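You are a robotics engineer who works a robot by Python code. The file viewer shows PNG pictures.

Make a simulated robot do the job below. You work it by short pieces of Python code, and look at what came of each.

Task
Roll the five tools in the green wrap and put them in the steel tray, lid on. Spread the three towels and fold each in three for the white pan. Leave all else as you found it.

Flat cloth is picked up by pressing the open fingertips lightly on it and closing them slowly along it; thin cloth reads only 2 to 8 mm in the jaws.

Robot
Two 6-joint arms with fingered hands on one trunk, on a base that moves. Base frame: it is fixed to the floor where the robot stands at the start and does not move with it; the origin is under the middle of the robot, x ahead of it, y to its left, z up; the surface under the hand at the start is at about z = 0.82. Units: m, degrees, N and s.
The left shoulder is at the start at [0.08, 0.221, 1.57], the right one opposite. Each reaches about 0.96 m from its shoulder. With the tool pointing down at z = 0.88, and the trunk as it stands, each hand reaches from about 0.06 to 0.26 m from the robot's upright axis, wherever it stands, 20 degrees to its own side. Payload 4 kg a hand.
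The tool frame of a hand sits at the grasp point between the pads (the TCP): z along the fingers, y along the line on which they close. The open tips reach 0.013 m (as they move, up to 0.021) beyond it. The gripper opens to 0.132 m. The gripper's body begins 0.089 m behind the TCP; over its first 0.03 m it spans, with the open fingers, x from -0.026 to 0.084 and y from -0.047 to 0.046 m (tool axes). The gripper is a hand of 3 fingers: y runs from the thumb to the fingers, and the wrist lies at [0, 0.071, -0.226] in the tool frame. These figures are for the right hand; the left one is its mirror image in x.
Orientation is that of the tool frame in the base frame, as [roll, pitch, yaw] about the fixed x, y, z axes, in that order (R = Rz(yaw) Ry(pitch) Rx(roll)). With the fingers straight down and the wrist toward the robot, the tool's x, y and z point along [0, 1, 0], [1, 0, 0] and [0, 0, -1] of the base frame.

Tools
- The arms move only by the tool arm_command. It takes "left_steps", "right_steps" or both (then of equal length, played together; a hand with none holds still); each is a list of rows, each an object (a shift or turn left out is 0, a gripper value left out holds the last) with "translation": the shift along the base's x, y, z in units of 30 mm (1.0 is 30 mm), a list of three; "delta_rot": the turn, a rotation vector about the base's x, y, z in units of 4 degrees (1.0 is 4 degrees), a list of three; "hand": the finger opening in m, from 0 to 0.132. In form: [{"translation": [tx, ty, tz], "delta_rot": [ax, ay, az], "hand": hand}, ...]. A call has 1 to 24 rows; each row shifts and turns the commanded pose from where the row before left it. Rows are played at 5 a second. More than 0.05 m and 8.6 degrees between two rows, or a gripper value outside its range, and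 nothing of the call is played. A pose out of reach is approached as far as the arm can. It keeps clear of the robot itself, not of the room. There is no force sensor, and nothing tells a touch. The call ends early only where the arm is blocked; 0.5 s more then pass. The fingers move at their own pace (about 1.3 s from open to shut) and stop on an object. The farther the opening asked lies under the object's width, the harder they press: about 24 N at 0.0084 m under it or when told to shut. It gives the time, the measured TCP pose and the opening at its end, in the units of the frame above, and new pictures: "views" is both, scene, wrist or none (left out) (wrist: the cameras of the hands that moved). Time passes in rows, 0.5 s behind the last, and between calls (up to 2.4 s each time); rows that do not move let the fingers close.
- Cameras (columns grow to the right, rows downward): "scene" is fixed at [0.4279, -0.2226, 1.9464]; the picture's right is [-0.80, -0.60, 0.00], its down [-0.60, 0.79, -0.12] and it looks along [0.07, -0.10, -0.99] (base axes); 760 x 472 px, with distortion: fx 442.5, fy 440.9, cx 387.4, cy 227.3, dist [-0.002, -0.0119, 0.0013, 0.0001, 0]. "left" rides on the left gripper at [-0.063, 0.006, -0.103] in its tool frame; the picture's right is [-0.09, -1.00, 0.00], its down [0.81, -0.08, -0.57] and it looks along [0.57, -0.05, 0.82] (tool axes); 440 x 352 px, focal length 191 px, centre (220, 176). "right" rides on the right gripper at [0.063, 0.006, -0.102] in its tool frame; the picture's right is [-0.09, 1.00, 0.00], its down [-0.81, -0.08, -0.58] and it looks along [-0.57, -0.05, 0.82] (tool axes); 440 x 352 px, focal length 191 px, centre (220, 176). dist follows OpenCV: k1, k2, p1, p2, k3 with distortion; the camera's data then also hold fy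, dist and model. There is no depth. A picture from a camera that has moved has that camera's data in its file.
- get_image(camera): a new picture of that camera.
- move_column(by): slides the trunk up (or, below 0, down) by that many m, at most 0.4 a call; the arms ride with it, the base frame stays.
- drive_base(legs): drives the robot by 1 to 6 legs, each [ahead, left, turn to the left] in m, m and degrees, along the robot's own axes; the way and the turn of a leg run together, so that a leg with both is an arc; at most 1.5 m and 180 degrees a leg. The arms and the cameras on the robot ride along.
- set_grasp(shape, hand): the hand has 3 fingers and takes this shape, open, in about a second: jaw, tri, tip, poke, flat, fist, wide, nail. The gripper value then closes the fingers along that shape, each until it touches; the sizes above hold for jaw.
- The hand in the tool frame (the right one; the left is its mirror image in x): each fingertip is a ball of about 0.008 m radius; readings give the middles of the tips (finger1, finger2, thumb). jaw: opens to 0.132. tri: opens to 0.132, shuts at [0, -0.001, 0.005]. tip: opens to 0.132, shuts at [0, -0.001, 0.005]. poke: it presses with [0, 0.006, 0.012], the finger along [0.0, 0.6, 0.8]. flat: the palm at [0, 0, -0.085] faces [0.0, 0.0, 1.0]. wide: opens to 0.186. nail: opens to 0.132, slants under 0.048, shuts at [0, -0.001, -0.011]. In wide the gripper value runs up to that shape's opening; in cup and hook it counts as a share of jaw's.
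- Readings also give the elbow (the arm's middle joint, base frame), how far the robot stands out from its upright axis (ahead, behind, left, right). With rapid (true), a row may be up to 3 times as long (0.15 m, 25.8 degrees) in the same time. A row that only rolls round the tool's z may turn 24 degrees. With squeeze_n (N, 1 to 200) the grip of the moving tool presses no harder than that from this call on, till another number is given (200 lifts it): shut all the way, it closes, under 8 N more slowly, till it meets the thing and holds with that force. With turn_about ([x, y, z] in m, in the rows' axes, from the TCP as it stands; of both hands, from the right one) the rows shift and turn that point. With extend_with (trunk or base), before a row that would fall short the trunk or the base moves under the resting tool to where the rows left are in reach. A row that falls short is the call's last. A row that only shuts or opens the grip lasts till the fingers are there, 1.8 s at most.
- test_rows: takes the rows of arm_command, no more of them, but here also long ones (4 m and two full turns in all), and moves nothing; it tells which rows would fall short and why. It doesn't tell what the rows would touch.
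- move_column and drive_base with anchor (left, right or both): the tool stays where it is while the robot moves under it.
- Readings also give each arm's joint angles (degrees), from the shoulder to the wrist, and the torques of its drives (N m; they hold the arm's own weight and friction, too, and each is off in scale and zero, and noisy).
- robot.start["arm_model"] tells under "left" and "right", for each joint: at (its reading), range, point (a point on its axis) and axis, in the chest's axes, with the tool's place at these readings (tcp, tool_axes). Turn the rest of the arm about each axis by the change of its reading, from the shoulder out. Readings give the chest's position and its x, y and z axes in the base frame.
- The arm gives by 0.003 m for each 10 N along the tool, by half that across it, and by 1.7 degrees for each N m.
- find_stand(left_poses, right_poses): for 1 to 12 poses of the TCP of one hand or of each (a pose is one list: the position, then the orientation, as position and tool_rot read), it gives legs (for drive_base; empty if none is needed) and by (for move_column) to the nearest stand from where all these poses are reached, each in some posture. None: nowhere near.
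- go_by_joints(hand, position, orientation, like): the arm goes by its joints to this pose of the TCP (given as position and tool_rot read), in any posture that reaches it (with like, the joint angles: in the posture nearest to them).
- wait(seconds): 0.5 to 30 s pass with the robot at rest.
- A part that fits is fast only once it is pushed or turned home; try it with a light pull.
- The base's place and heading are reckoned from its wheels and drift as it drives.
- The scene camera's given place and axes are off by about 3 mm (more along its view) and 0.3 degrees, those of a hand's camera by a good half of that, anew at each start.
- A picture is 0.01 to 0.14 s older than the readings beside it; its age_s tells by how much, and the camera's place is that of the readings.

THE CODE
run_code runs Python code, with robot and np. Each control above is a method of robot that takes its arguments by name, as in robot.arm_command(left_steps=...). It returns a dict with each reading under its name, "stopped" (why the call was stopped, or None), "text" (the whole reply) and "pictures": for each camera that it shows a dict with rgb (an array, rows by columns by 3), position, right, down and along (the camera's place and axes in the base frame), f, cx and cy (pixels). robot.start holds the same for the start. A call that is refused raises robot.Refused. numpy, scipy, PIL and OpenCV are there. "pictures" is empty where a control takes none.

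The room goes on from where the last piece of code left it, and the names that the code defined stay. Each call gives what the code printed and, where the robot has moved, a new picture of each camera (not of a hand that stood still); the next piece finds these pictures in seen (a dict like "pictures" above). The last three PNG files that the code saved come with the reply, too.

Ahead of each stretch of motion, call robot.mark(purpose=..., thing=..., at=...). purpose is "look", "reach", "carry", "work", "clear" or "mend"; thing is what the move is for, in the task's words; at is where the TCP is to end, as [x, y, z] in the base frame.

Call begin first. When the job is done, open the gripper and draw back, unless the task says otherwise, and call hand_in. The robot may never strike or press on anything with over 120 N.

Request:
begin()

```text
The code runs in /workdir/runs/start0.
time_s: 0.0
left_position: [0.5677, -0.021, 0.9618]
left_tool_rot: [-179.9, -0.1, 90.1]
left_opening: 0.1321
left_shape: jaw
left_fingertips: [[-0.0127, 0.0746, 0.0048], [0.0123, 0.0739, 0.0051], [0.0003, -0.0762, 0.0041]]
left_joint angles: [-23.5, 44.7, 0.0, 27.5, 15.7, -109.0, 23.7]
left_joint torques: [0.91, 20.82, 0.06, 4.74, 0.21, -0.47, 0.06]
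left_elbow: [0.3489, 0.1058, 1.3287]
right_position: [0.4928, -0.4699, 0.9326]
right_tool_rot: [-179.9, -0.1, 90.0]
right_opening: 0.1317
right_shape: jaw
right_fingertips: [[0.0119, 0.0741, 0.0048], [-0.0121, 0.0741, 0.0046], [-0.0004, -0.0747, 0.0038]]
right_joint angles: [27.3, 27.9, 0.0, 52.3, -19.0, -115.6, -30.1]
right_joint torques: [-1.89, 12.86, -1.11, 6.17, -0.21, -0.7, -0.14]
right_elbow: [0.2665, -0.3185, 1.255]
trunk travel left (down, up): [-0.823, 0.017]
robot x, y, heading: [0.0012, -0.0006, 0.1]
stands out: [0.703, 0.29, 0.313, 0.524]
chest position: [0.0048, -0.0022, 1.5701]
chest axes: [[1.0, 0.0, -0.0032], [0.0, 1.0, 0.0014], [0.0032, -0.0014, 1.0]]
at 0 s; pictures: scene, right, left
```

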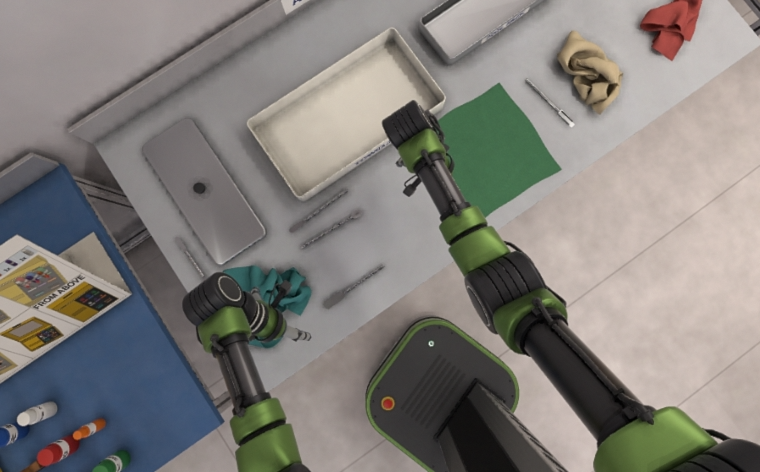

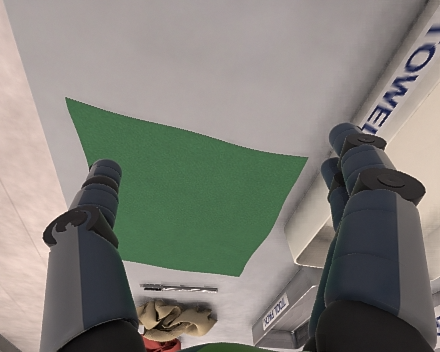

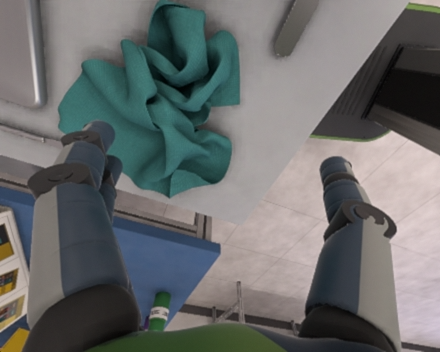

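```python
import numpy as np, cv2
from PIL import Image
S=robot.start
print(S.keys())
for k,v in S['pictures'].items():
    print(k,{a:(b if a!='rgb' else b.shape) for a,b in v.items()})
print(S['arm_model'])
p=S['pictures']['scene']
Image.fromarray(p['rgb']).resize((1520,944),Image.LANCZOS).save('s0.png')
```

```text
dict_keys(['stopped', 'text', 'time_s', 'left_position', 'left_tool_rot', 'left_opening', 'left_shape', 'left_fingertips', 'left_joint angles', 'left_joint torques', 'left_elbow', 'right_position', 'right_tool_rot', 'right_opening', 'right_shape', 'right_fingertips', 'right_joint angles', 'right_joint torques', 'right_elbow', 'trunk travel left (down, up)', 'robot x, y, heading', 'stands out', 'chest position', 'chest axes', 'pictures', 'arm_model'])
scene {'position': array([ 0.4279, -0.2226,  1.9464]), 'right': array([-0.7989, -0.6015,  0.    ]), 'down': array([-0.597 ,  0.793 , -0.1215]), 'along': array([ 0.0731, -0.0971, -0.9926]), 'f': 442.5, 'cx': 387.4, 'cy': 227.3, 'fy': 440.9, 'dist': array([-0.002 , -0.0119,  0.0013,  0.0001,  0.    ]), 'model': 'radial', 'age_s': 0.088, 'rgb': (472, 760, 3)}
right {'position': array([ 0.498 , -0.4065,  1.0349]), 'right': array([ 0.9957, -0.0928, -0.0018]), 'down': array([-0.0749, -0.8153,  0.5743]), 'along': array([-0.0547, -0.5716, -0.8186]), 'f': 191.4, 'cx': 220.0, 'cy': 176.0, 'age_s': 0.033, 'rgb': (352, 440, 3)}
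left {'position': array([ 0.5728, -0.084 ,  1.0644]), 'right': array([-0.9956, -0.0938,  0.0023]), 'down': array([-0.0754,  0.8139,  0.576 ]), 'along': array([-0.0559,  0.5734, -0.8174]), 'f': 191.4, 'cx': 220.0, 'cy': 176.0, 'age_s': 0.033, 'rgb': (352, 440, 3)}
{'left': {'at': [-23.49, 44.69, 0.0, 27.51, 15.68, -108.99, 23.65], 'range': [[-107.0, 107.0], [-66.0, 124.0], [0.0, 0.0], [2.0, 147.0], [-164.0, 164.0], [-115.0, 115.0], [-172.0, 172.0]], 'point': [[0.0747, 0.2231, 0.1037], [0.075, 0.223, 0.0001], [0.1479, 0.1913, -0.0796], [0.3424, 0.1068, -0.2388], [0.4275, 0.0698, -0.3081], [0.6309, -0.0185, -0.3785], [0.5861, -0.0186, -0.4323]], 'axis': [[-0.0032, 0.0014, 1.0], [-0.3985, -0.9172, 0.0], [0.0, 0.0, 0.0], [-0.3985, -0.9172, 0.0], [-0.8742, 0.3798, 0.3025], [-0.3087, -0.9156, 0.2576], [0.6389, 0.0011, 0.7693]], 'slides': [False, False, False, False, False, False, False], 'tcp': [0.5613, -0.0189, -0.6044], 'tool_axes': [[0.0001, 1.0, -0.0015], [1.0, -0.0001, 0.0051], [0.0051, -0.0015, -1.0]]}, 'right': {'at': [27.32, 27.91, 0.0, 52.33, -19.05, -115.56, -30.07], 'range': [[-107.0, 107.0], [-66.0, 124.0], [0.0, 0.0], [2.0, 147.0], [-164.0, 164.0], [-115.0, 115.0], [-172.0, 172.0]], 'point': [[0.0747, -0.2186, 0.1043], [0.075, -0.2187, 0.0007], [0.1221, -0.243, -0.0986], [0.2618, -0.3151, -0.3122], [0.3521, -0.3617, -0.3678], [0.5558, -0.4669, -0.4065], [0.5111, -0.467, -0.4603]], 'axis': [[0.0032, -0.0014, -1.0], [-0.4589, -0.8885, -0.0002], [0.0, 0.0, 0.0], [-0.4589, -0.8885, -0.0002], [0.8761, -0.4525, -0.1662], [-0.3857, -0.8648, 0.3216], [-0.6389, -0.0011, -0.7693]], 'slides': [False, False, False, False, False, False, False], 'tcp': [0.4862, -0.4673, -0.6324], 'tool_axes': [[0.0002, 1.0, -0.0016], [1.0, -0.0002, 0.005], [0.005, -0.0016, -1.0]]}}
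at 0 s; pictures: s0.png
```

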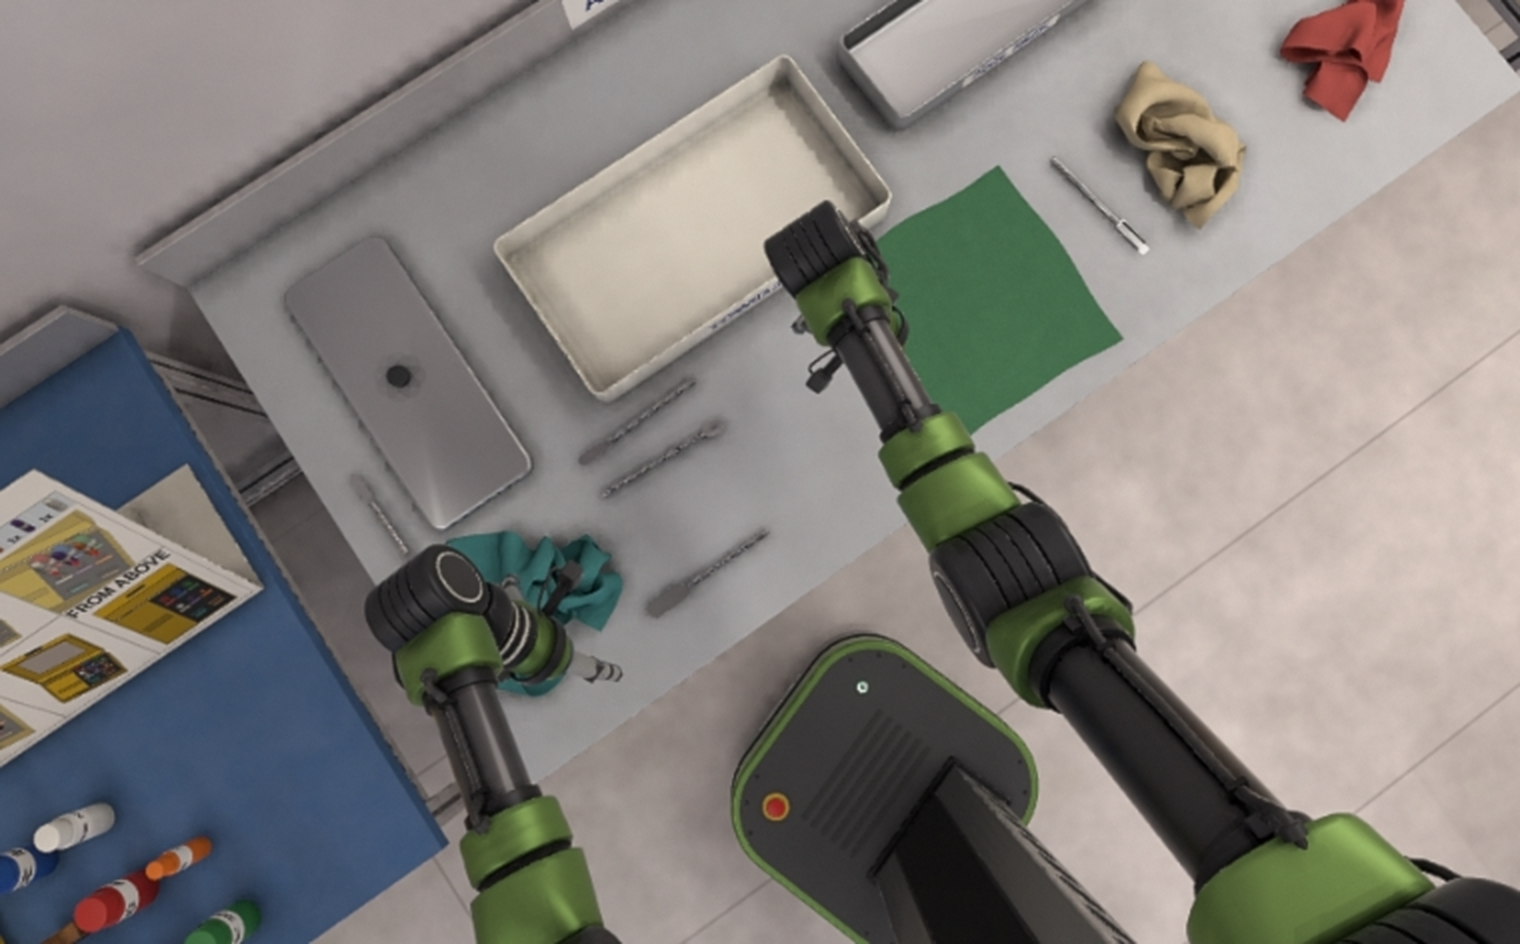

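```python
from scipy.spatial.transform import Rotation as Rot
def camR(p): return np.stack([p['right'],p['down'],p['along']],1)
def proj(p,P):
    P=np.asarray(P,float); sh=P.shape[:-1]; P=P.reshape(-1,3)
    c=(P-np.array(p['position']))@camR(p)
    z=np.where(c[:,2]>1e-3,c[:,2],np.nan)
    x=c[:,0]/z; y=c[:,1]/z
    if 'dist' in p:
        k1,k2,p1,p2,k3=p['dist']; r2=x*x+y*y
        f=1+k1*r2+k2*r2*r2+k3*r2**3
        x,y=x*f+2*p1*x*y+p2*(r2+2*x*x), y*f+p1*(r2+2*y*y)+2*p2*x*y
    return np.stack([x*p['f']+p['cx'],y*p.get('fy',p['f'])+p['cy']],1).reshape(*sh,2)
def ray(p,uv):
    K=np.array([[p['f'],0,p['cx']],[0,p.get('fy',p['f']),p['cy']],[0,0,1.]])
    n=cv2.undistortPoints(np.array(uv,float).reshape(-1,1,2),K,np.array(p.get('dist',np.zeros(5)),float)).reshape(-1,2)
    d=np.c_[n,np.ones(len(n))]@camR(p).T
    return d/np.linalg.norm(d,axis=1,keepdims=True)
def back(p,uv,z=0.82):
    d=ray(p,uv); o=np.array(p['position'])
    return np.squeeze(o+d*((z-o[2])/d[:,2])[:,None])
def tri(obs):
    A=np.zeros((3,3));b=np.zeros(3)
    for p,uv in obs:
        d=ray(p,uv)[0];M=np.eye(3)-np.outer(d,d);A+=M;b+=M@np.array(p['position'])
    X=np.linalg.solve(A,b)
    return X,[np.round(proj(p,X)-uv,1) for p,uv in obs]
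def ortho(p,x0,x1,y0,y1,z=0.82,s=1000,grid=0.1,name=None):
    # up = +x, left = +y
    xs=x1-np.arange(int((x1-x0)*s))/s; ys=y1-np.arange(int((y1-y0)*s))/s
    X,Y=np.meshgrid(xs,ys,indexing='ij')
    uv=np.nan_to_num(proj(p,np.stack([X,Y,np.full_like(X,z)],-1)),nan=-10).astype(np.float32)
    im=cv2.remap(np.ascontiguousarray(p['rgb']),uv[...,0],uv[...,1],cv2.INTER_CUBIC)
    if grid:
        ov=im.copy()
        for x in np.arange(np.ceil(x0/grid)*grid,x1,grid):
            r=int(round((x1-x)*s));cv2.line(ov,(0,r),(im.shape[1],r),(255,255,0),1)
        for y in np.arange(np.ceil(y0/grid)*grid,y1,grid):
            c=int(round((y1-y)*s));cv2.line(ov,(c,0),(c,im.shape[0]),(255,255,0),1)
        im=cv2.addWeighted(ov,.3,im,.7,0)
        for x in np.arange(np.ceil(x0/grid)*grid,x1,grid):
            cv2.putText(im,'%.2f'%x,(2,int((x1-x)*s)-2),0,.42,(255,0,0),1,cv2.LINE_AA)
        for y in np.arange(np.ceil(y0/grid)*grid,y1,grid):
            cv2.putText(im,'%.2f'%y,(int((y1-y)*s)+2,12),0,.42,(255,0,0),1,cv2.LINE_AA)
    if name: Image.fromarray(im).save(name)
    return im
ortho(p,-0.2,1.15,-1.3,0.4,s=800,name='o0.png')
for nm,uv in dict(fl=(540,785),fr=(1519,93),mid=(1000,442),back=(190,290),w1=(1000,166),w2=(1123,340),w3=(972,432)).items():
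    print(nm,back(p,np.array(uv)/2-0.25))
pr=S['pictures']['right'];pl=S['pictures']['left']
print(tri([(p,(499.7,82.8)),(pr,(240,277))]))
print(tri([(p,(561.2,169.8)),(pr,(128,278))]))
Image.fromarray(pr['rgb']).resize((1320,1056),Image.LANCZOS).save('r0.png')
Image.fromarray(pl['rgb']).resize((1320,1056),Image.LANCZOS).save('l0.png')
```

```text
fl [0.495545   0.16730269 0.82      ]
fr [ 2.43991580e-04 -1.34599161e+00  8.20000000e-01]
mid [ 0.29051138 -0.52011042  0.82      ]
back [ 1.26008309 -0.04505854  0.82      ]
w1 [ 0.50608366 -0.82630299  0.82      ]
w2 [ 0.24000173 -0.72706398  0.82      ]
w3 [ 0.3267979  -0.50907638  0.82      ]
(array([ 0.50402001, -0.82502308,  0.82172007]), [array([0.6, 0.4]), array([0.9, 0.1])])
(array([ 0.26936672, -0.73160625,  0.84977728]), [array([ -3.9, -11.1]), array([-15.8,  -5.8])])
at 0 s; pictures: o0.png, r0.png, l0.png
```

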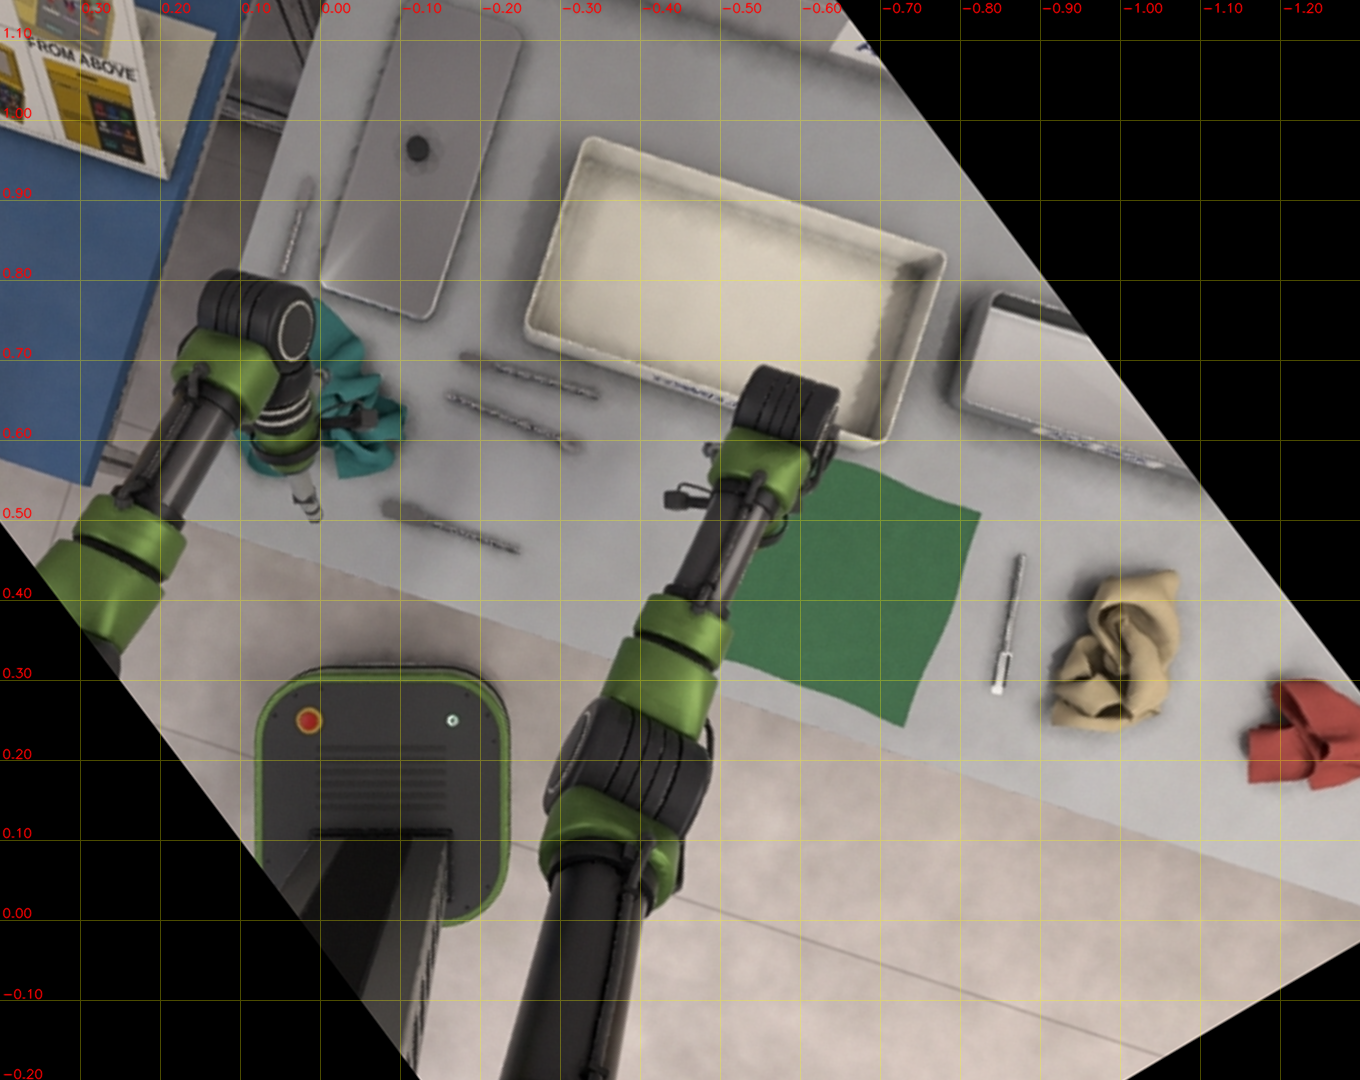

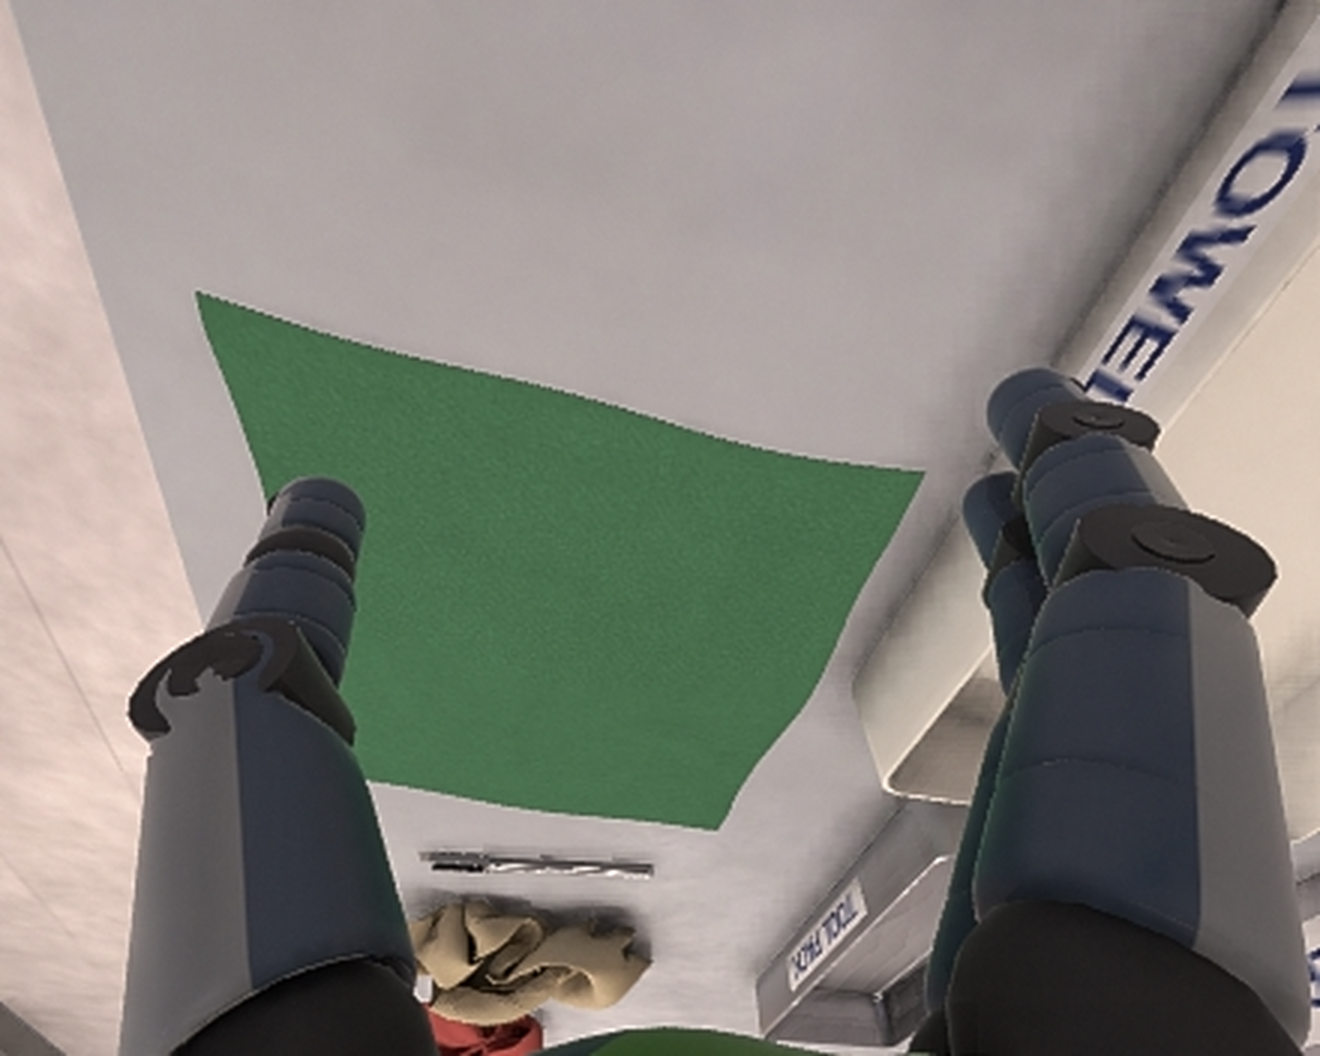

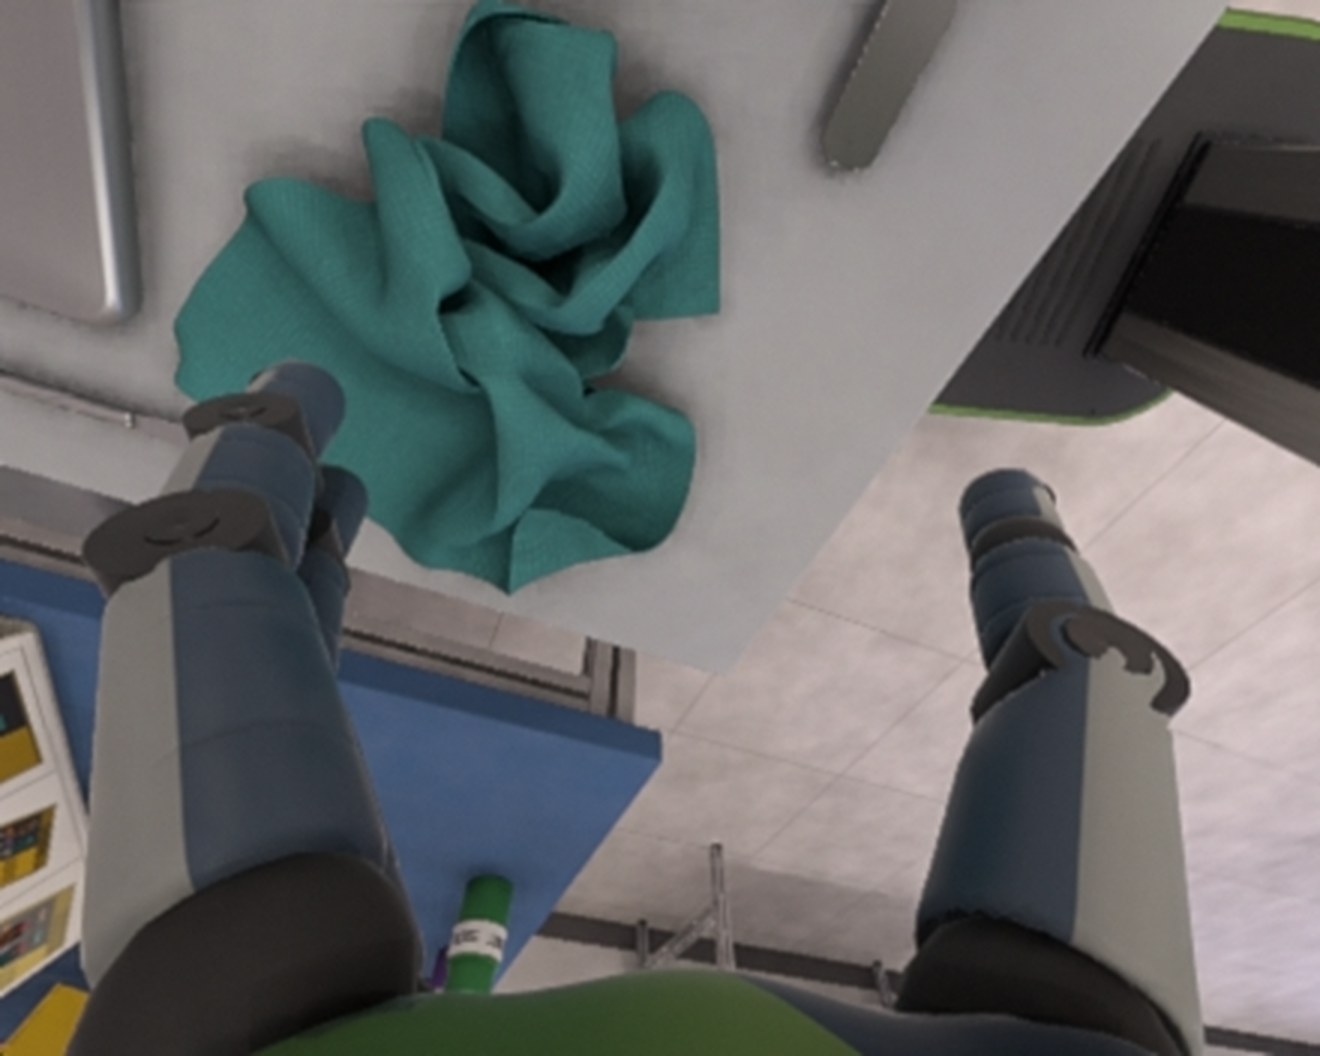

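```python
im=ortho(p,-0.2,1.15,-1.4,0.4,s=800,grid=0).astype(float)
d=cv2.GaussianBlur(im[...,0]-im[...,2],(0,0),2)
pts=[]
for y in list(np.arange(0.1,-0.33,-0.03))+list(np.arange(-0.55,-1.3,-0.03)):
    c=int((0.4-y)*800); x0=0.445+0.31*y
    r0=int((1.15-x0)*800); seg=d[r0-30:r0+30,c]
    g=np.gradient(seg); i=np.argmax(g)
    pts.append((y,1.15-(r0-30+i)/800))
pts=np.array(pts); 
k=np.polyfit(pts[:,0],pts[:,1],1); res=pts[:,1]-np.polyval(k,pts[:,0]); ok=abs(res)<0.008
k=np.polyfit(pts[ok,0],pts[ok,1],1); print(k,np.degrees(np.arctan(k[0])),np.round(pts[:,1]-np.polyval(k,pts[:,0]),3))
e=back(pr,[(12/3,5/3),(200/3,620/3)]);print(e, e[:,0]-np.polyval(k,e[:,1]))
e=back(pl,[(1225/3,10/3),(728/3,672/3)]);print(e, e[:,0]-np.polyval(k,e[:,1]))
TH=-np.arctan(k[0])
U=np.array([np.cos(TH),np.sin(TH),0]);V=np.array([-np.sin(TH),np.cos(TH),0]);Z=np.array([0,0,1.])
RB=np.stack([U,V,Z],1)
def W(b): return np.asarray(b,float)@RB.T
def B(w): return np.asarray(w,float)@RB
print('edge u',B([k[1],0,0]))
def bo(p,u0,u1,v0,v1,z=0.82,s=1000,grid=0.1,name=None):
    q=dict(p)
    for a in('position','right','down','along'): q[a]=B(p[a])
    return ortho(q,u0,u1,v0,v1,z,s,grid,name)
bo(p,0.3,1.3,-1.45,0.45,s=800,name='o0.png');
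```

```text
[0.32860247 0.4446975 ] 18.19065070175741 [-0.    -0.    -0.    -0.     0.001  0.     0.     0.     0.    -0.001
 -0.    -0.    -0.001  0.001  0.    -0.     0.001 -0.     0.001  0.
  0.     0.     0.    -0.    -0.    -0.     0.001  0.001  0.    -0.001
  0.     0.    -0.    -0.    -0.    -0.001 -0.001  0.     0.     0.   ]
[[ 0.31991612 -0.36226925  0.82      ]
 [ 0.24183882 -0.59257772  0.82      ]] [-0.00573881 -0.00813618]
[[ 0.39564177 -0.13035028  0.82      ]
 [ 0.50278234  0.19445383  0.82      ]] [-0.00622231 -0.00581318]
edge u [0.42247286 0.13882562 0.        ]
at 0 s; pictures: o0.png
```

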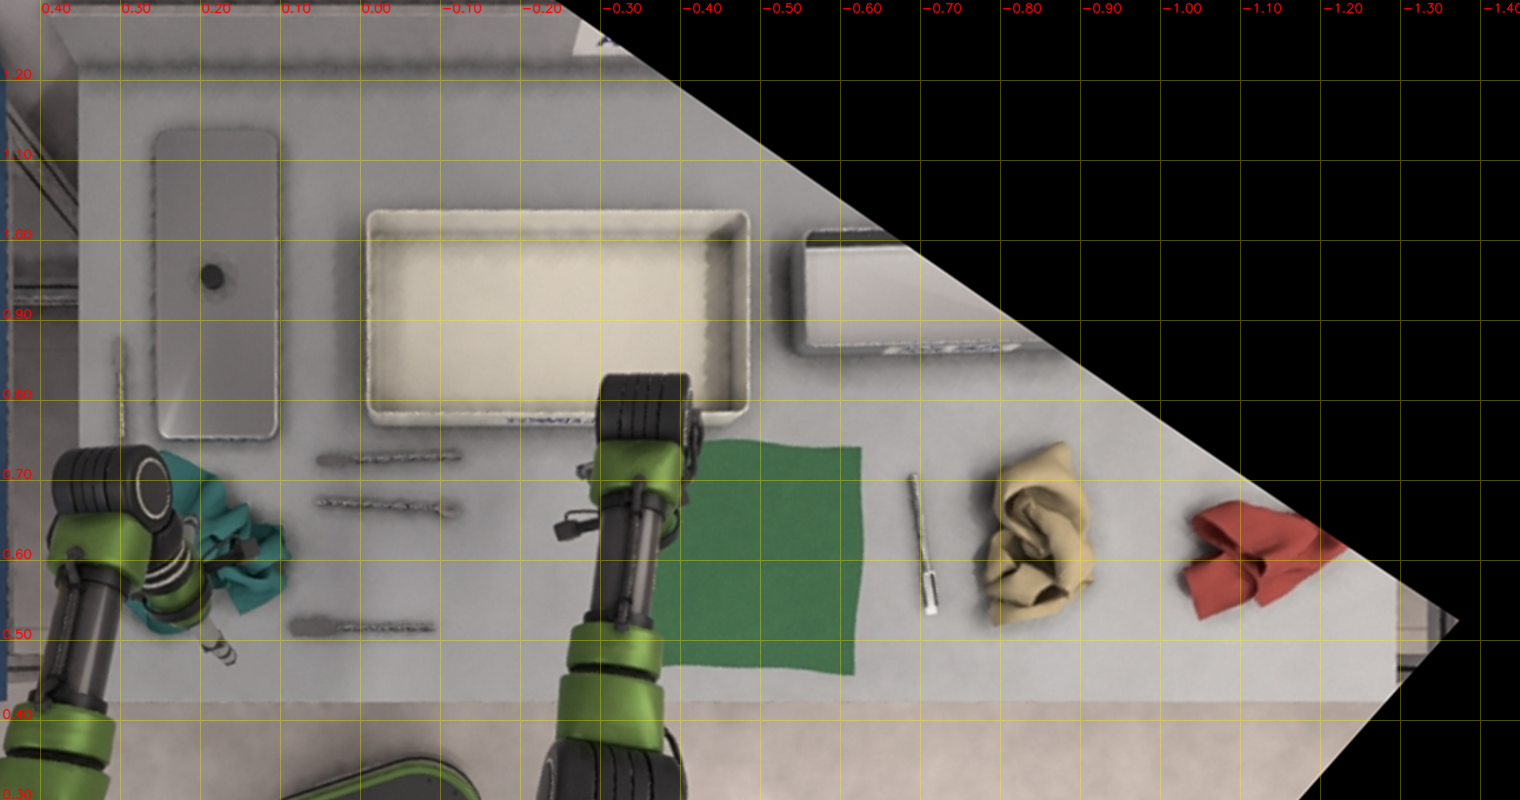

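```python
from scipy.optimize import least_squares
AM=S['arm_model']
def rod(a,t):
    K=np.array([[0,-a[2],a[1]],[a[2],0,-a[0]],[-a[1],a[0],0]]);return np.eye(3)+np.sin(t)*K+(1-np.cos(t))*K@K
JI=[0,1,3,4,5,6]
MD={}
for h in AM:
    m=AM[h]; ax=np.array(m['axis'])[JI]; ax/=np.linalg.norm(ax,axis=1,keepdims=True)
    MD[h]=dict(at=np.array(m['at'])[JI],ax=ax,pt=np.array(m['point'])[JI],rg=np.array(m['range'])[JI],tcp=np.array(m['tcp']),R=Rot.from_matrix(np.array(m['tool_axes']).T).as_matrix())
def fk(h,q,full=False):
    m=MD[h];R=np.eye(3);t=np.zeros(3);P=[];A=[]
    for i in range(6):
        P.append(R@m['pt'][i]+t);A.append(R@m['ax'][i])
        Ri=rod(m['ax'][i],np.radians(q[i]-m['at'][i]));t=t+R@(m['pt'][i]-Ri@m['pt'][i]);R=R@Ri
    if full: return R@m['tcp']+t,R@m['R'],np.array(P),np.array(A)
    return R@m['tcp']+t,R@m['R']
def ik(h,pc,Rc,q0,it=60):
    q=np.array(q0,float);rg=MD[h]['rg']
    for _ in range(it):
        x,R,P,A=fk(h,q,True)
        e=np.r_[pc-x,0.25*Rot.from_matrix(Rc@R.T).as_rotvec()]
        if np.linalg.norm(e)<2e-4:break
        J=np.vstack([np.cross(A,x-P).T,0.25*A.T])
        dq=np.degrees(J.T@np.linalg.solve(J@J.T+1e-4*np.eye(6),e))
        dq*=min(1,15/max(abs(dq).max(),1e-9))
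        q=np.clip(q+dq,rg[:,0],rg[:,1])
    return q,np.linalg.norm(e)
def Rdown(yaw,tilt=0,side=0):
    """bench frame; yaw = direction of tool y (thumb->fingers) from +u, ccw; tilt about tool x, side about tool y"""
    R0=np.array([[0,1,0],[1,0,0],[0,0,-1.]]).T
    return Rot.from_euler('z',yaw,degrees=True).as_matrix()@R0@Rot.from_euler('XY',[tilt,side],degrees=True).as_matrix()
def stand(u,v,hd,z): return (np.array([u,v,z]),Rot.from_euler('z',hd,degrees=True).as_matrix())
def ikb(h,st,pb,Rb,q0): return ik(h,st[1].T@(np.array(pb)-st[0]),st[1].T@Rb,q0)
# reach by yaw for right arm
for zc in (1.45,1.35,1.25):
  for u in (0.4,0.55,0.7,0.8):
    st=stand(0,0,0,zc); out=[]
    for sgn in (1,-1):
        q=MD['right']['at'].copy()
        for yaw in range(0,271,30):
            q2,e=ikb('right',st,[u,-0.2,0.83],Rdown(sgn*yaw),q)
            out.append((sgn*yaw,e<1e-3,q2)); q=q2
    print(zc,u,sorted(set(y for y,o,_ in out if o)))
    if u==0.55: print([(y,list(np.round(q).astype(int))) for y,o,q in out if y in(0,-90,90,180,-180)])
a=bo(p,0.44,0.94,-0.2,0.38,s=2200,grid=0.05,name='o0.png')
a=bo(p,0.42,1.05,-1.3,-0.55,s=1800,grid=0.05,name='o1.png')
```

```text
1.45 0.4 [-150, -120, -90, 90, 120, 150]
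1.45 0.55 [-150, -120, -90, -60, 60, 90, 120, 150]
[(0, [np.int64(-2), np.int64(28), np.int64(54), np.int64(2), np.int64(-115), np.int64(2)]), (90, [np.int64(-11), np.int64(16), np.int64(72), np.int64(-39), np.int64(-96), np.int64(-81)]), (180, [np.int64(-3), np.int64(3), np.int64(89), np.int64(-2), np.int64(-53), np.int64(-172)]), (0, [np.int64(-2), np.int64(28), np.int64(54), np.int64(2), np.int64(-115), np.int64(2)]), (-90, [np.int64(6), np.int64(15), np.int64(74), np.int64(40), np.int64(-93), np.int64(85)]), (-180, [np.int64(-3), np.int64(4), np.int64(89), np.int64(-2), np.int64(-53), np.int64(172)])]
1.45 0.7 [-240, -210, 210, 240]
1.45 0.8 []
1.35 0.4 [-150, -120, -90, 90, 120, 150]
1.35 0.55 [-150, -120, -90, 90, 120, 150]
[(0, [np.int64(-2), np.int64(27), np.int64(78), np.int64(2), np.int64(-115), np.int64(3)]), (90, [np.int64(-11), np.int64(16), np.int64(89), np.int64(-42), np.int64(-109), np.int64(-92)]), (180, [np.int64(-3), np.int64(5), np.int64(104), np.int64(-2), np.int64(-69), np.int64(-172)]), (0, [np.int64(-2), np.int64(27), np.int64(78), np.int64(2), np.int64(-115), np.int64(3)]), (-90, [np.int64(6), np.int64(16), np.int64(90), np.int64(42), np.int64(-106), np.int64(96)]), (-180, [np.int64(-3), np.int64(5), np.int64(104), np.int64(-2), np.int64(-69), np.int64(172)])]
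1.35 0.7 [-270, -240, -210, 210, 240, 270]
1.35 0.8 []
1.25 0.4 [-150, -120, 120, 150]
1.25 0.55 [-150, -120, 120, 150]
[(0, [np.int64(-1), np.int64(32), np.int64(105), np.int64(6), np.int64(-115), np.int64(7)]), (90, [np.int64(-11), np.int64(21), np.int64(100), np.int64(-46), np.int64(-115), np.int64(-104)]), (180, [np.int64(-3), np.int64(10), np.int64(115), np.int64(-2), np.int64(-85), np.int64(-172)]), (0, [np.int64(-1), np.int64(32), np.int64(105), np.int64(6), np.int64(-115), np.int64(7)]), (-90, [np.int64(6), np.int64(20), np.int64(101), np.int64(46), np.int64(-115), np.int64(107)]), (-180, [np.int64(-3), np.int64(10), np.int64(115), np.int64(-2), np.int64(-86), np.int64(172)])]
1.25 0.7 [210, 240, 270]
1.25 0.8 [-240, -210, 120, 210, 240]
at 0 s; pictures: o0.png, o1.png
```

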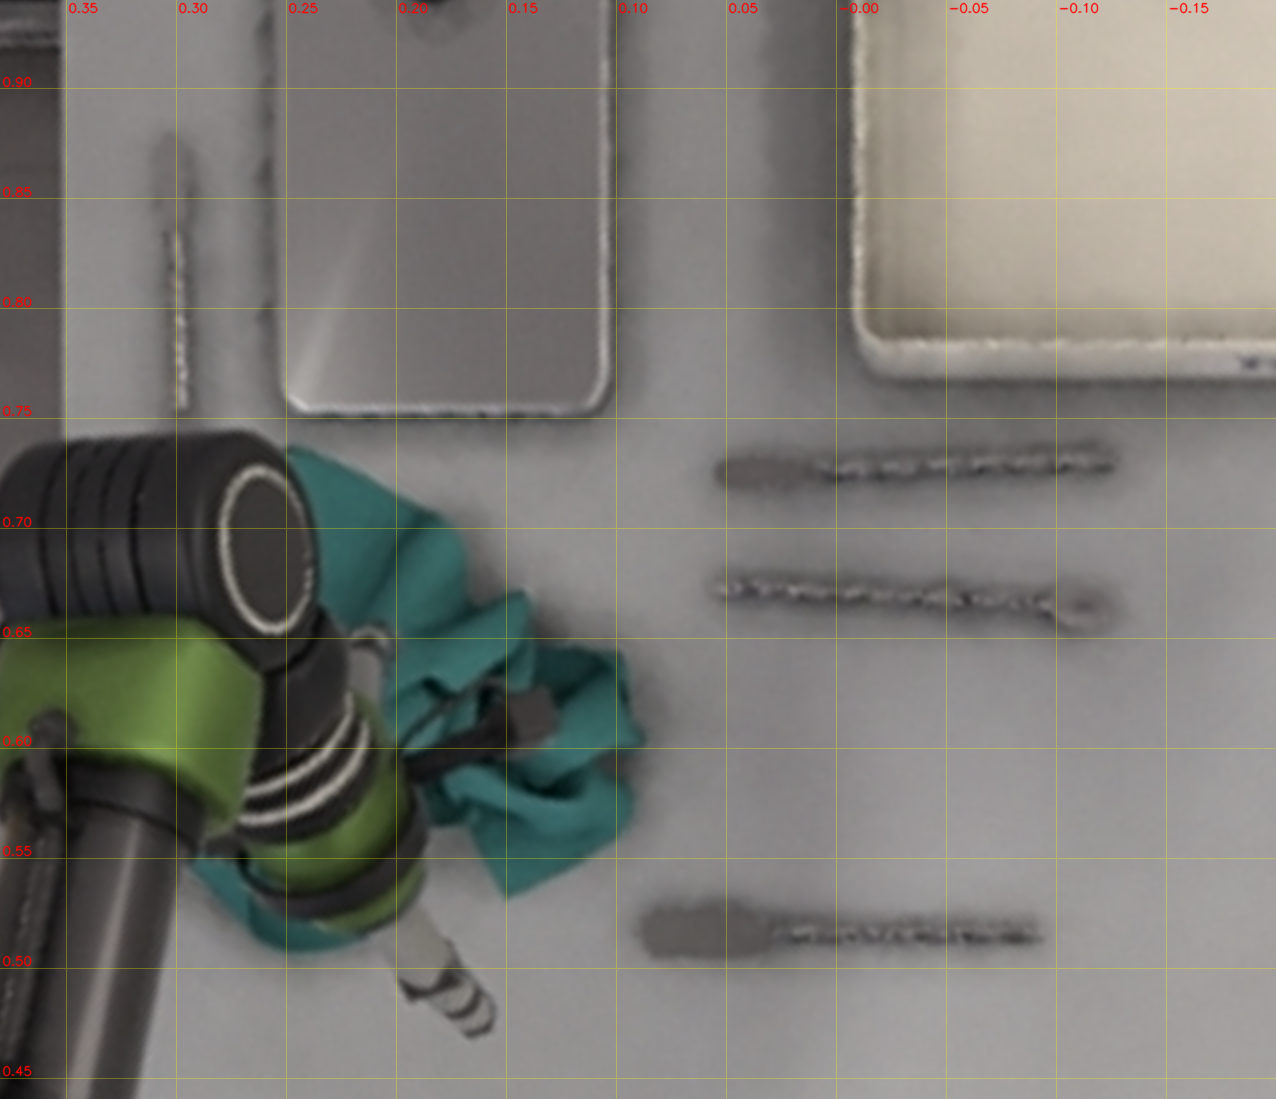

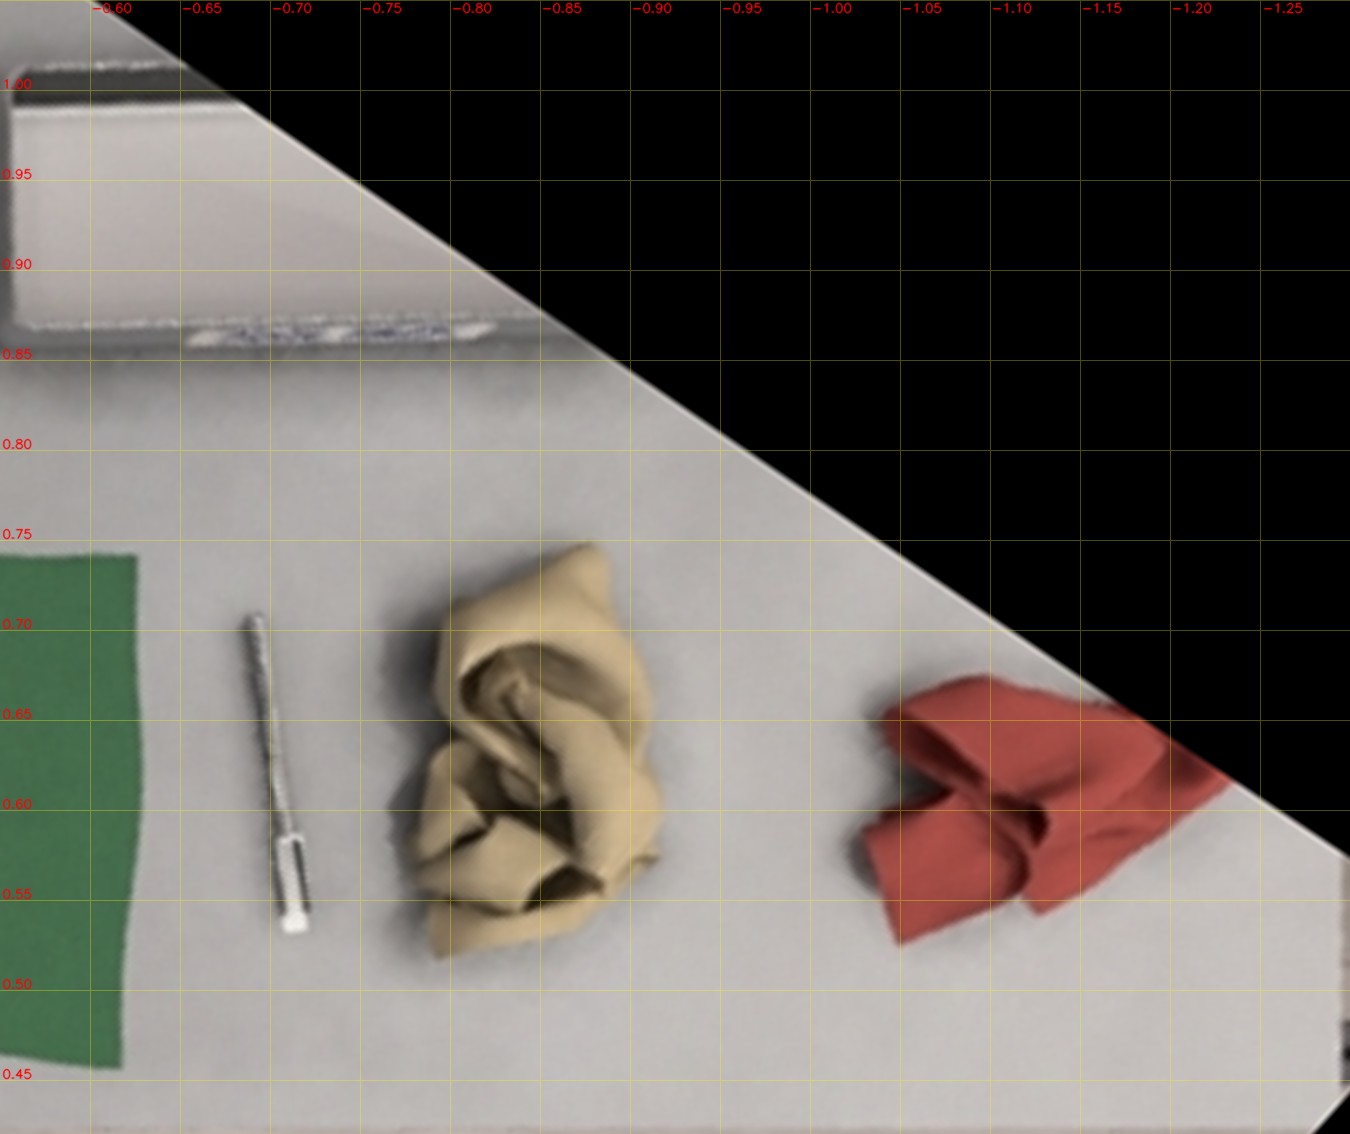

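```python
def seed(h,yaw):
    s=1 if h=='right' else -1
    return None
def solve(h,st,pb,yaw,tilt=0,side=0):
    # continuation in yaw from a sideways hand, keeps the branch given by the sign of yaw
    sg=1 if yaw>=0 else -1
    q=MD[h]['at'].copy()
    sh=st[0]+st[1]@MD[h]['pt'][1]; hd=np.degrees(np.arctan2(pb[1]-sh[1],pb[0]-sh[0]))
    for y in np.linspace(hd,yaw,8):
        q,e=ikb(h,st,pb,Rdown(y,tilt,side),q)
    x,R,P,A=fk(h,q,True)
    return np.round(q).astype(int).tolist(),round(float(e),3),np.round(st[0]+st[1]@P[2],2).tolist()
print(Rdown(0,20)[:,2],Rdown(180,20)[:,2],Rdown(180,0,20)[:,2])
for st in (stand(0.14,-0.31,0,1.33),stand(0.14,-0.1,0,1.40)):
    print(st[0])
    for nm,h,pb,yaw,tl in [('T1','right',[.725,-.035,.82],180,0),('T2','right',[.663,-.035,.82],180,0),('T3','right',[.512,0,.82],180,0),
        ('wrapN','right',[.55,-.49,.83],180,0),('wrapF','right',[.66,-.49,.83],180,0),('wrapN0','right',[.55,-.49,.83],0,-25),('T5','right',[.615,-.70,.82],95,0),('T4','left',[.785,.3,.82],-90,0),('wrapL','left',[.55,-.49,.83],-180,0)]:
        print(nm,solve(h,st,pb,yaw,tl))
print(robot.find_stand(right_poses=[list(W([.725,-.035,.82]))+[180,0,-90-18.2],list(W([.512,0,.82]))+[180,0,-90-18.2],list(W([.6,-.49,.83]))+[180,0,-90-18.2]],left_poses=[list(W([.785,.3,.82]))+[180,0,-18.2]])['text'])
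```

```text
[-0.34202014  0.         -0.93969262] [ 3.42020143e-01 -4.18853874e-17 -9.39692621e-01] [-4.18853874e-17 -3.42020143e-01 -9.39692621e-01]
[ 0.14 -0.31  1.33]
T1 ([-48, 64, 5, -40, -48, -110], 0.0, [0.45, -0.26, 1.2])
T2 ([-54, 63, 14, -39, -55, 172], 0.361, [0.42, -0.25, 1.19])
T3 ([-66, 49, 42, -37, -75, 172], 0.366, [0.34, -0.25, 1.11])
wrapN ([-8, -16, 128, -6, -73, -172], 0.0, [0.15, -0.54, 0.96])
wrapF ([-6, 1, 112, -4, -73, -172], 0.01, [0.26, -0.52, 0.96])
wrapN0 ([-7, -9, 125, 3, -115, 9], 0.099, [0.2, -0.53, 0.95])
T5 ([14, 5, 105, -37, -94, -118], 0.0, [0.29, -0.55, 0.96])
T4 ([29, 52, 31, -38, -66, -108], 0.0, [0.49, 0.07, 1.13])
wrapL ([-57, 17, 92, -33, -85, -127], 0.0, [0.3, -0.21, 0.98])
[ 0.14 -0.1   1.4 ]
T1 ([-33, 23, 70, -24, -60, -141], 0.0, [0.37, -0.22, 1.07])
T2 ([-37, 14, 82, -25, -65, -138], 0.0, [0.32, -0.24, 1.05])
T3 ([-55, 1, 98, -33, -76, -124], 0.0, [0.24, -0.28, 1.03])
wrapN ([33, -7, 111, 22, -70, -172], 0.196, [0.21, -0.32, 1.02])
wrapF ([25, 7, 95, 17, -65, -172], 0.161, [0.29, -0.35, 1.03])
wrapN0 ([29, -5, 108, -8, -115, -32], 0.006, [0.22, -0.32, 1.02])
T5 ([38, 19, 75, -30, -67, -128], 0.0, [0.34, -0.42, 1.06])
T4 ([11, 34, 51, -40, -80, -95], 0.0, [0.45, 0.17, 1.11])
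wrapL ([-67, 59, 7, -43, -55, -92], 0.03, [0.35, -0.19, 1.24])
legs: [[0.225, -0.15, 0.0]]
by: -0.3
at 0 s; pictures: scene
```

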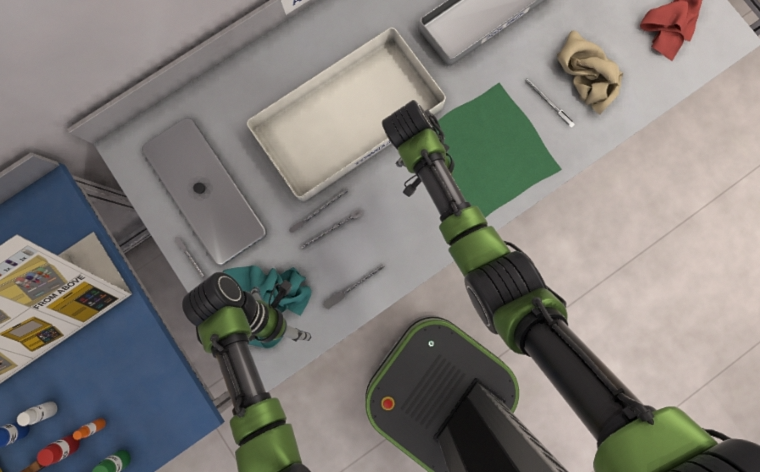

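```python
def wrap180(a): return (a+180)%360-180
def angabout(a,v1,v2):
    v1=v1-a*(a@v1);v2=v2-a*(a@v2);return np.degrees(np.arctan2(a@np.cross(v1,v2),v1@v2))
def aik(h,pc,Rc,flip=False):
    m=MD[h];ax=m['ax'];pt=m['pt'];w0=pt[4]
    w=pc+Rc@(m['R'].T@(w0-m['tcp']))
    d1=angabout(ax[0],w0-pt[1],w-pt[1]); R1=rod(ax[0],np.radians(d1))
    wl=R1.T@(w-pt[1]); a=pt[2]-pt[1]; b=w0-pt[2]; la,lb=np.linalg.norm(a),np.linalg.norm(b); L=np.linalg.norm(wl)
    c=(L*L-la*la-lb*lb)/(2*la*lb); bend=np.degrees(np.arccos(np.clip(c,-1,1)))
    b0=angabout(ax[2],a,b); d4=bend-b0; R4=rod(ax[2],np.radians(d4))
    d2=angabout(ax[1],a+R4@b,wl); R2=rod(ax[1],np.radians(d2))
    Rr=(R1@R2@R4).T@Rc@m['R'].T; v=Rr@ax[5]
    j6=-np.degrees(np.arccos(np.clip(ax[3]@v,-1,1)))*(-1 if flip else 1); R6=rod(ax[4],np.radians(j6-m['at'][4]))
    d5=angabout(ax[3],R6@ax[5],v); R5=rod(ax[3],np.radians(d5))
    d7=np.degrees(Rot.from_matrix((R5@R6).T@Rr).as_rotvec()@ax[5])
    q=wrap180(m['at']+np.array([d1,d2,d4,d5,j6-m['at'][4],d7]))
    mg=min((q-m['rg'][:,0]).min(),(m['rg'][:,1]-q).min())
    if c>1: mg=-(L-la-lb)*1000-5
    return q,mg
def solve(h,st,pb,R,flip=False):
    q,mg=aik(h,st[1].T@(np.array(pb)-st[0]),st[1].T@R,flip)
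    x,R2,P,A=fk(h,q,True)
    return np.round(q).astype(int).tolist(),round(float(mg)),np.round(st[0]+st[1]@P[2],2).tolist(),round(float(np.linalg.norm(st[0]+st[1]@x-pb)),3)
for st in (stand(0.14,-0.31,0,1.33),stand(0.14,-0.33,10,1.35),stand(0.14,-0.1,0,1.42)):
    print(st[0])
    for nm,h,pb,yaw,tl in [('T1','right',[.725,-.035,.82],180,0),('T2','right',[.663,-.035,.82],180,0),('T3','right',[.512,0,.82],180,0),
        ('wrapN','right',[.55,-.49,.83],180,0),('wrapF','right',[.66,-.49,.83],180,0),('wrapN0','right',[.55,-.49,.83],0,-25),('T5','right',[.615,-.70,.82],95,0),('T4','left',[.785,.3,.82],-90,0),('wrapL','left',[.55,-.49,.83],-180,0)]:
        print(nm,solve(h,st,pb,Rdown(yaw,tl)))
print('two-hand rolling')
st=stand(0.12,-0.49,0,1.42)
for u in (.47,.55,.68):
  for tl in (-40,-20,0,20,45):
    print(u,tl,solve('right',st,[u,-.565,.83],Rdown(180,tl)),solve('right',st,[u,-.565,.83],Rdown(0,-tl))[:2])
```

```text
[ 0.14 -0.31  1.33]
T1 ([-48, 58, 19, -36, -54, -115], 17, [0.44, -0.28, 1.16], 0.0)
T2 ([-53, 42, 49, -33, -68, -121], 47, [0.38, -0.31, 1.08], 0.0)
T3 ([-67, 32, 66, -36, -82, -113], 33, [0.31, -0.32, 1.03], 0.0)
wrapN ([-8, -16, 128, -6, -73, -172], 0, [0.15, -0.54, 0.96], 0.0)
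wrapF ([-6, 1, 112, -4, -73, -174], -2, [0.26, -0.52, 0.96], 0.0)
wrapN0 ([-7, -9, 124, 3, -130, 9], -15, [0.2, -0.53, 0.95], 0.0)
T5 ([14, 5, 105, -37, -94, -118], 21, [0.29, -0.55, 0.96], 0.0)
T4 ([29, 51, 31, -38, -66, -108], 29, [0.49, 0.07, 1.13], 0.0)
wrapL ([-57, 17, 92, -33, -85, -127], 30, [0.3, -0.21, 0.98], 0.0)
[ 0.14 -0.33  1.35]
T1 ([-41, 49, 33, -35, -59, -117], 31, [0.44, -0.29, 1.13], 0.0)
T2 ([-46, 38, 53, -34, -70, -118], 45, [0.4, -0.32, 1.08], 0.0)
T3 ([-61, 30, 66, -37, -83, -109], 32, [0.33, -0.32, 1.05], 0.0)
wrapN ([-1, -22, 130, -7, -68, -169], 3, [0.15, -0.55, 0.99], 0.0)
wrapF ([3, -5, 115, -5, -70, -173], -1, [0.26, -0.53, 0.97], 0.0)
wrapN0 ([1, -16, 126, 3, -125, 11], -10, [0.19, -0.54, 0.98], 0.0)
T5 ([25, -1, 109, -37, -92, -117], 23, [0.28, -0.54, 0.98], 0.0)
T4 ([18, 60, 12, -42, -59, -100], -40, [0.48, 0.07, 1.2], 0.035)
wrapL ([-62, 19, 86, -31, -79, -129], 36, [0.27, -0.22, 1.01], 0.0)
[ 0.14 -0.1   1.42]
T1 ([-33, 23, 66, -25, -56, -139], 33, [0.37, -0.22, 1.09], 0.0)
T2 ([-37, 14, 79, -26, -62, -137], 35, [0.32, -0.24, 1.07], 0.0)
T3 ([-55, 1, 95, -33, -73, -122], 42, [0.24, -0.28, 1.05], 0.0)
wrapN ([33, -10, 108, 23, -65, 143], 29, [0.19, -0.3, 1.04], 0.0)
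wrapF ([25, 4, 93, 18, -61, 152], 20, [0.28, -0.35, 1.05], 0.0)
wrapN0 ([29, -5, 105, -8, -113, -32], 2, [0.22, -0.32, 1.04], 0.0)
T5 ([38, 19, 72, -31, -64, -126], 46, [0.34, -0.42, 1.08], 0.0)
T4 ([11, 35, 46, -41, -76, -92], 39, [0.46, 0.17, 1.14], 0.0)
wrapL ([-67, 55, 12, -44, -58, -92], -45, [0.35, -0.18, 1.24], 0.04)
two-hand rolling
0.47 -40 ([-22, 2, 95, 0, -97, -158], 14, [0.24, -0.69, 1.05], 0.0) ([-17, 22, 52, 34, -149, 33], -34)
0.47 -20 ([-27, -10, 109, -9, -82, -153], 19, [0.17, -0.72, 1.04], 0.0) ([-19, 10, 80, 29, -145, 34], -30)
0.47 0 ([-35, -20, 117, -24, -64, -140], 30, [0.12, -0.76, 1.06], 0.0) ([-23, -1, 99, 20, -134, 32], -19)
0.47 20 ([-48, -28, 116, -54, -53, -111], 31, [0.1, -0.82, 1.07], 0.0) ([-29, -12, 112, 11, -117, 32], -2)
0.47 45 ([-66, -30, 103, -92, -66, -73], 36, [0.13, -0.85, 1.08], 0.0) ([-41, -25, 117, -3, -88, 41], 27)
0.55 -40 ([-18, 13, 80, 0, -94, -162], 10, [0.31, -0.67, 1.06], 0.0) ([-15, 45, 12, 21, -135, 17], -21)
0.55 -20 ([-22, 2, 98, -7, -81, -158], 14, [0.24, -0.69, 1.05], 0.0) ([-16, 23, 61, 23, -141, 26], -26)
0.55 0 ([-27, -10, 108, -19, -63, -150], 22, [0.17, -0.72, 1.04], 0.0) ([-19, 10, 85, 17, -133, 26], -18)
0.55 20 ([-34, -19, 109, -44, -45, -126], 38, [0.12, -0.76, 1.05], 0.0) ([-23, -1, 101, 9, -118, 26], -3)
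0.55 45 ([-45, -24, 99, -97, -45, -74], 42, [0.11, -0.79, 1.06], 0.0) ([-31, -15, 110, -2, -91, 30], 24)
0.68 -40 ([-14, 39, 39, 0, -79, -166], 6, [0.45, -0.64, 1.15], 0.0) ([-12, 51, 12, 19, -141, 17], -123)
0.68 -20 ([-16, 21, 72, -6, -74, -163], 9, [0.36, -0.66, 1.09], 0.0) ([-13, 52, 12, 13, -123, 14], -44)
0.68 0 ([-19, 9, 88, -14, -59, -157], 15, [0.28, -0.68, 1.06], 0.0) ([-15, 33, 51, 11, -123, 17], -8)
0.68 20 ([-23, -2, 93, -33, -39, -141], 31, [0.22, -0.7, 1.04], 0.0) ([-17, 18, 77, 6, -114, 19], 1)
0.68 45 ([-28, -9, 87, -101, -28, -75], 57, [0.18, -0.72, 1.04], 0.0) ([-21, 3, 92, -2, -90, 21], 25)
at 0 s; pictures: none, as the robot has not moved
```

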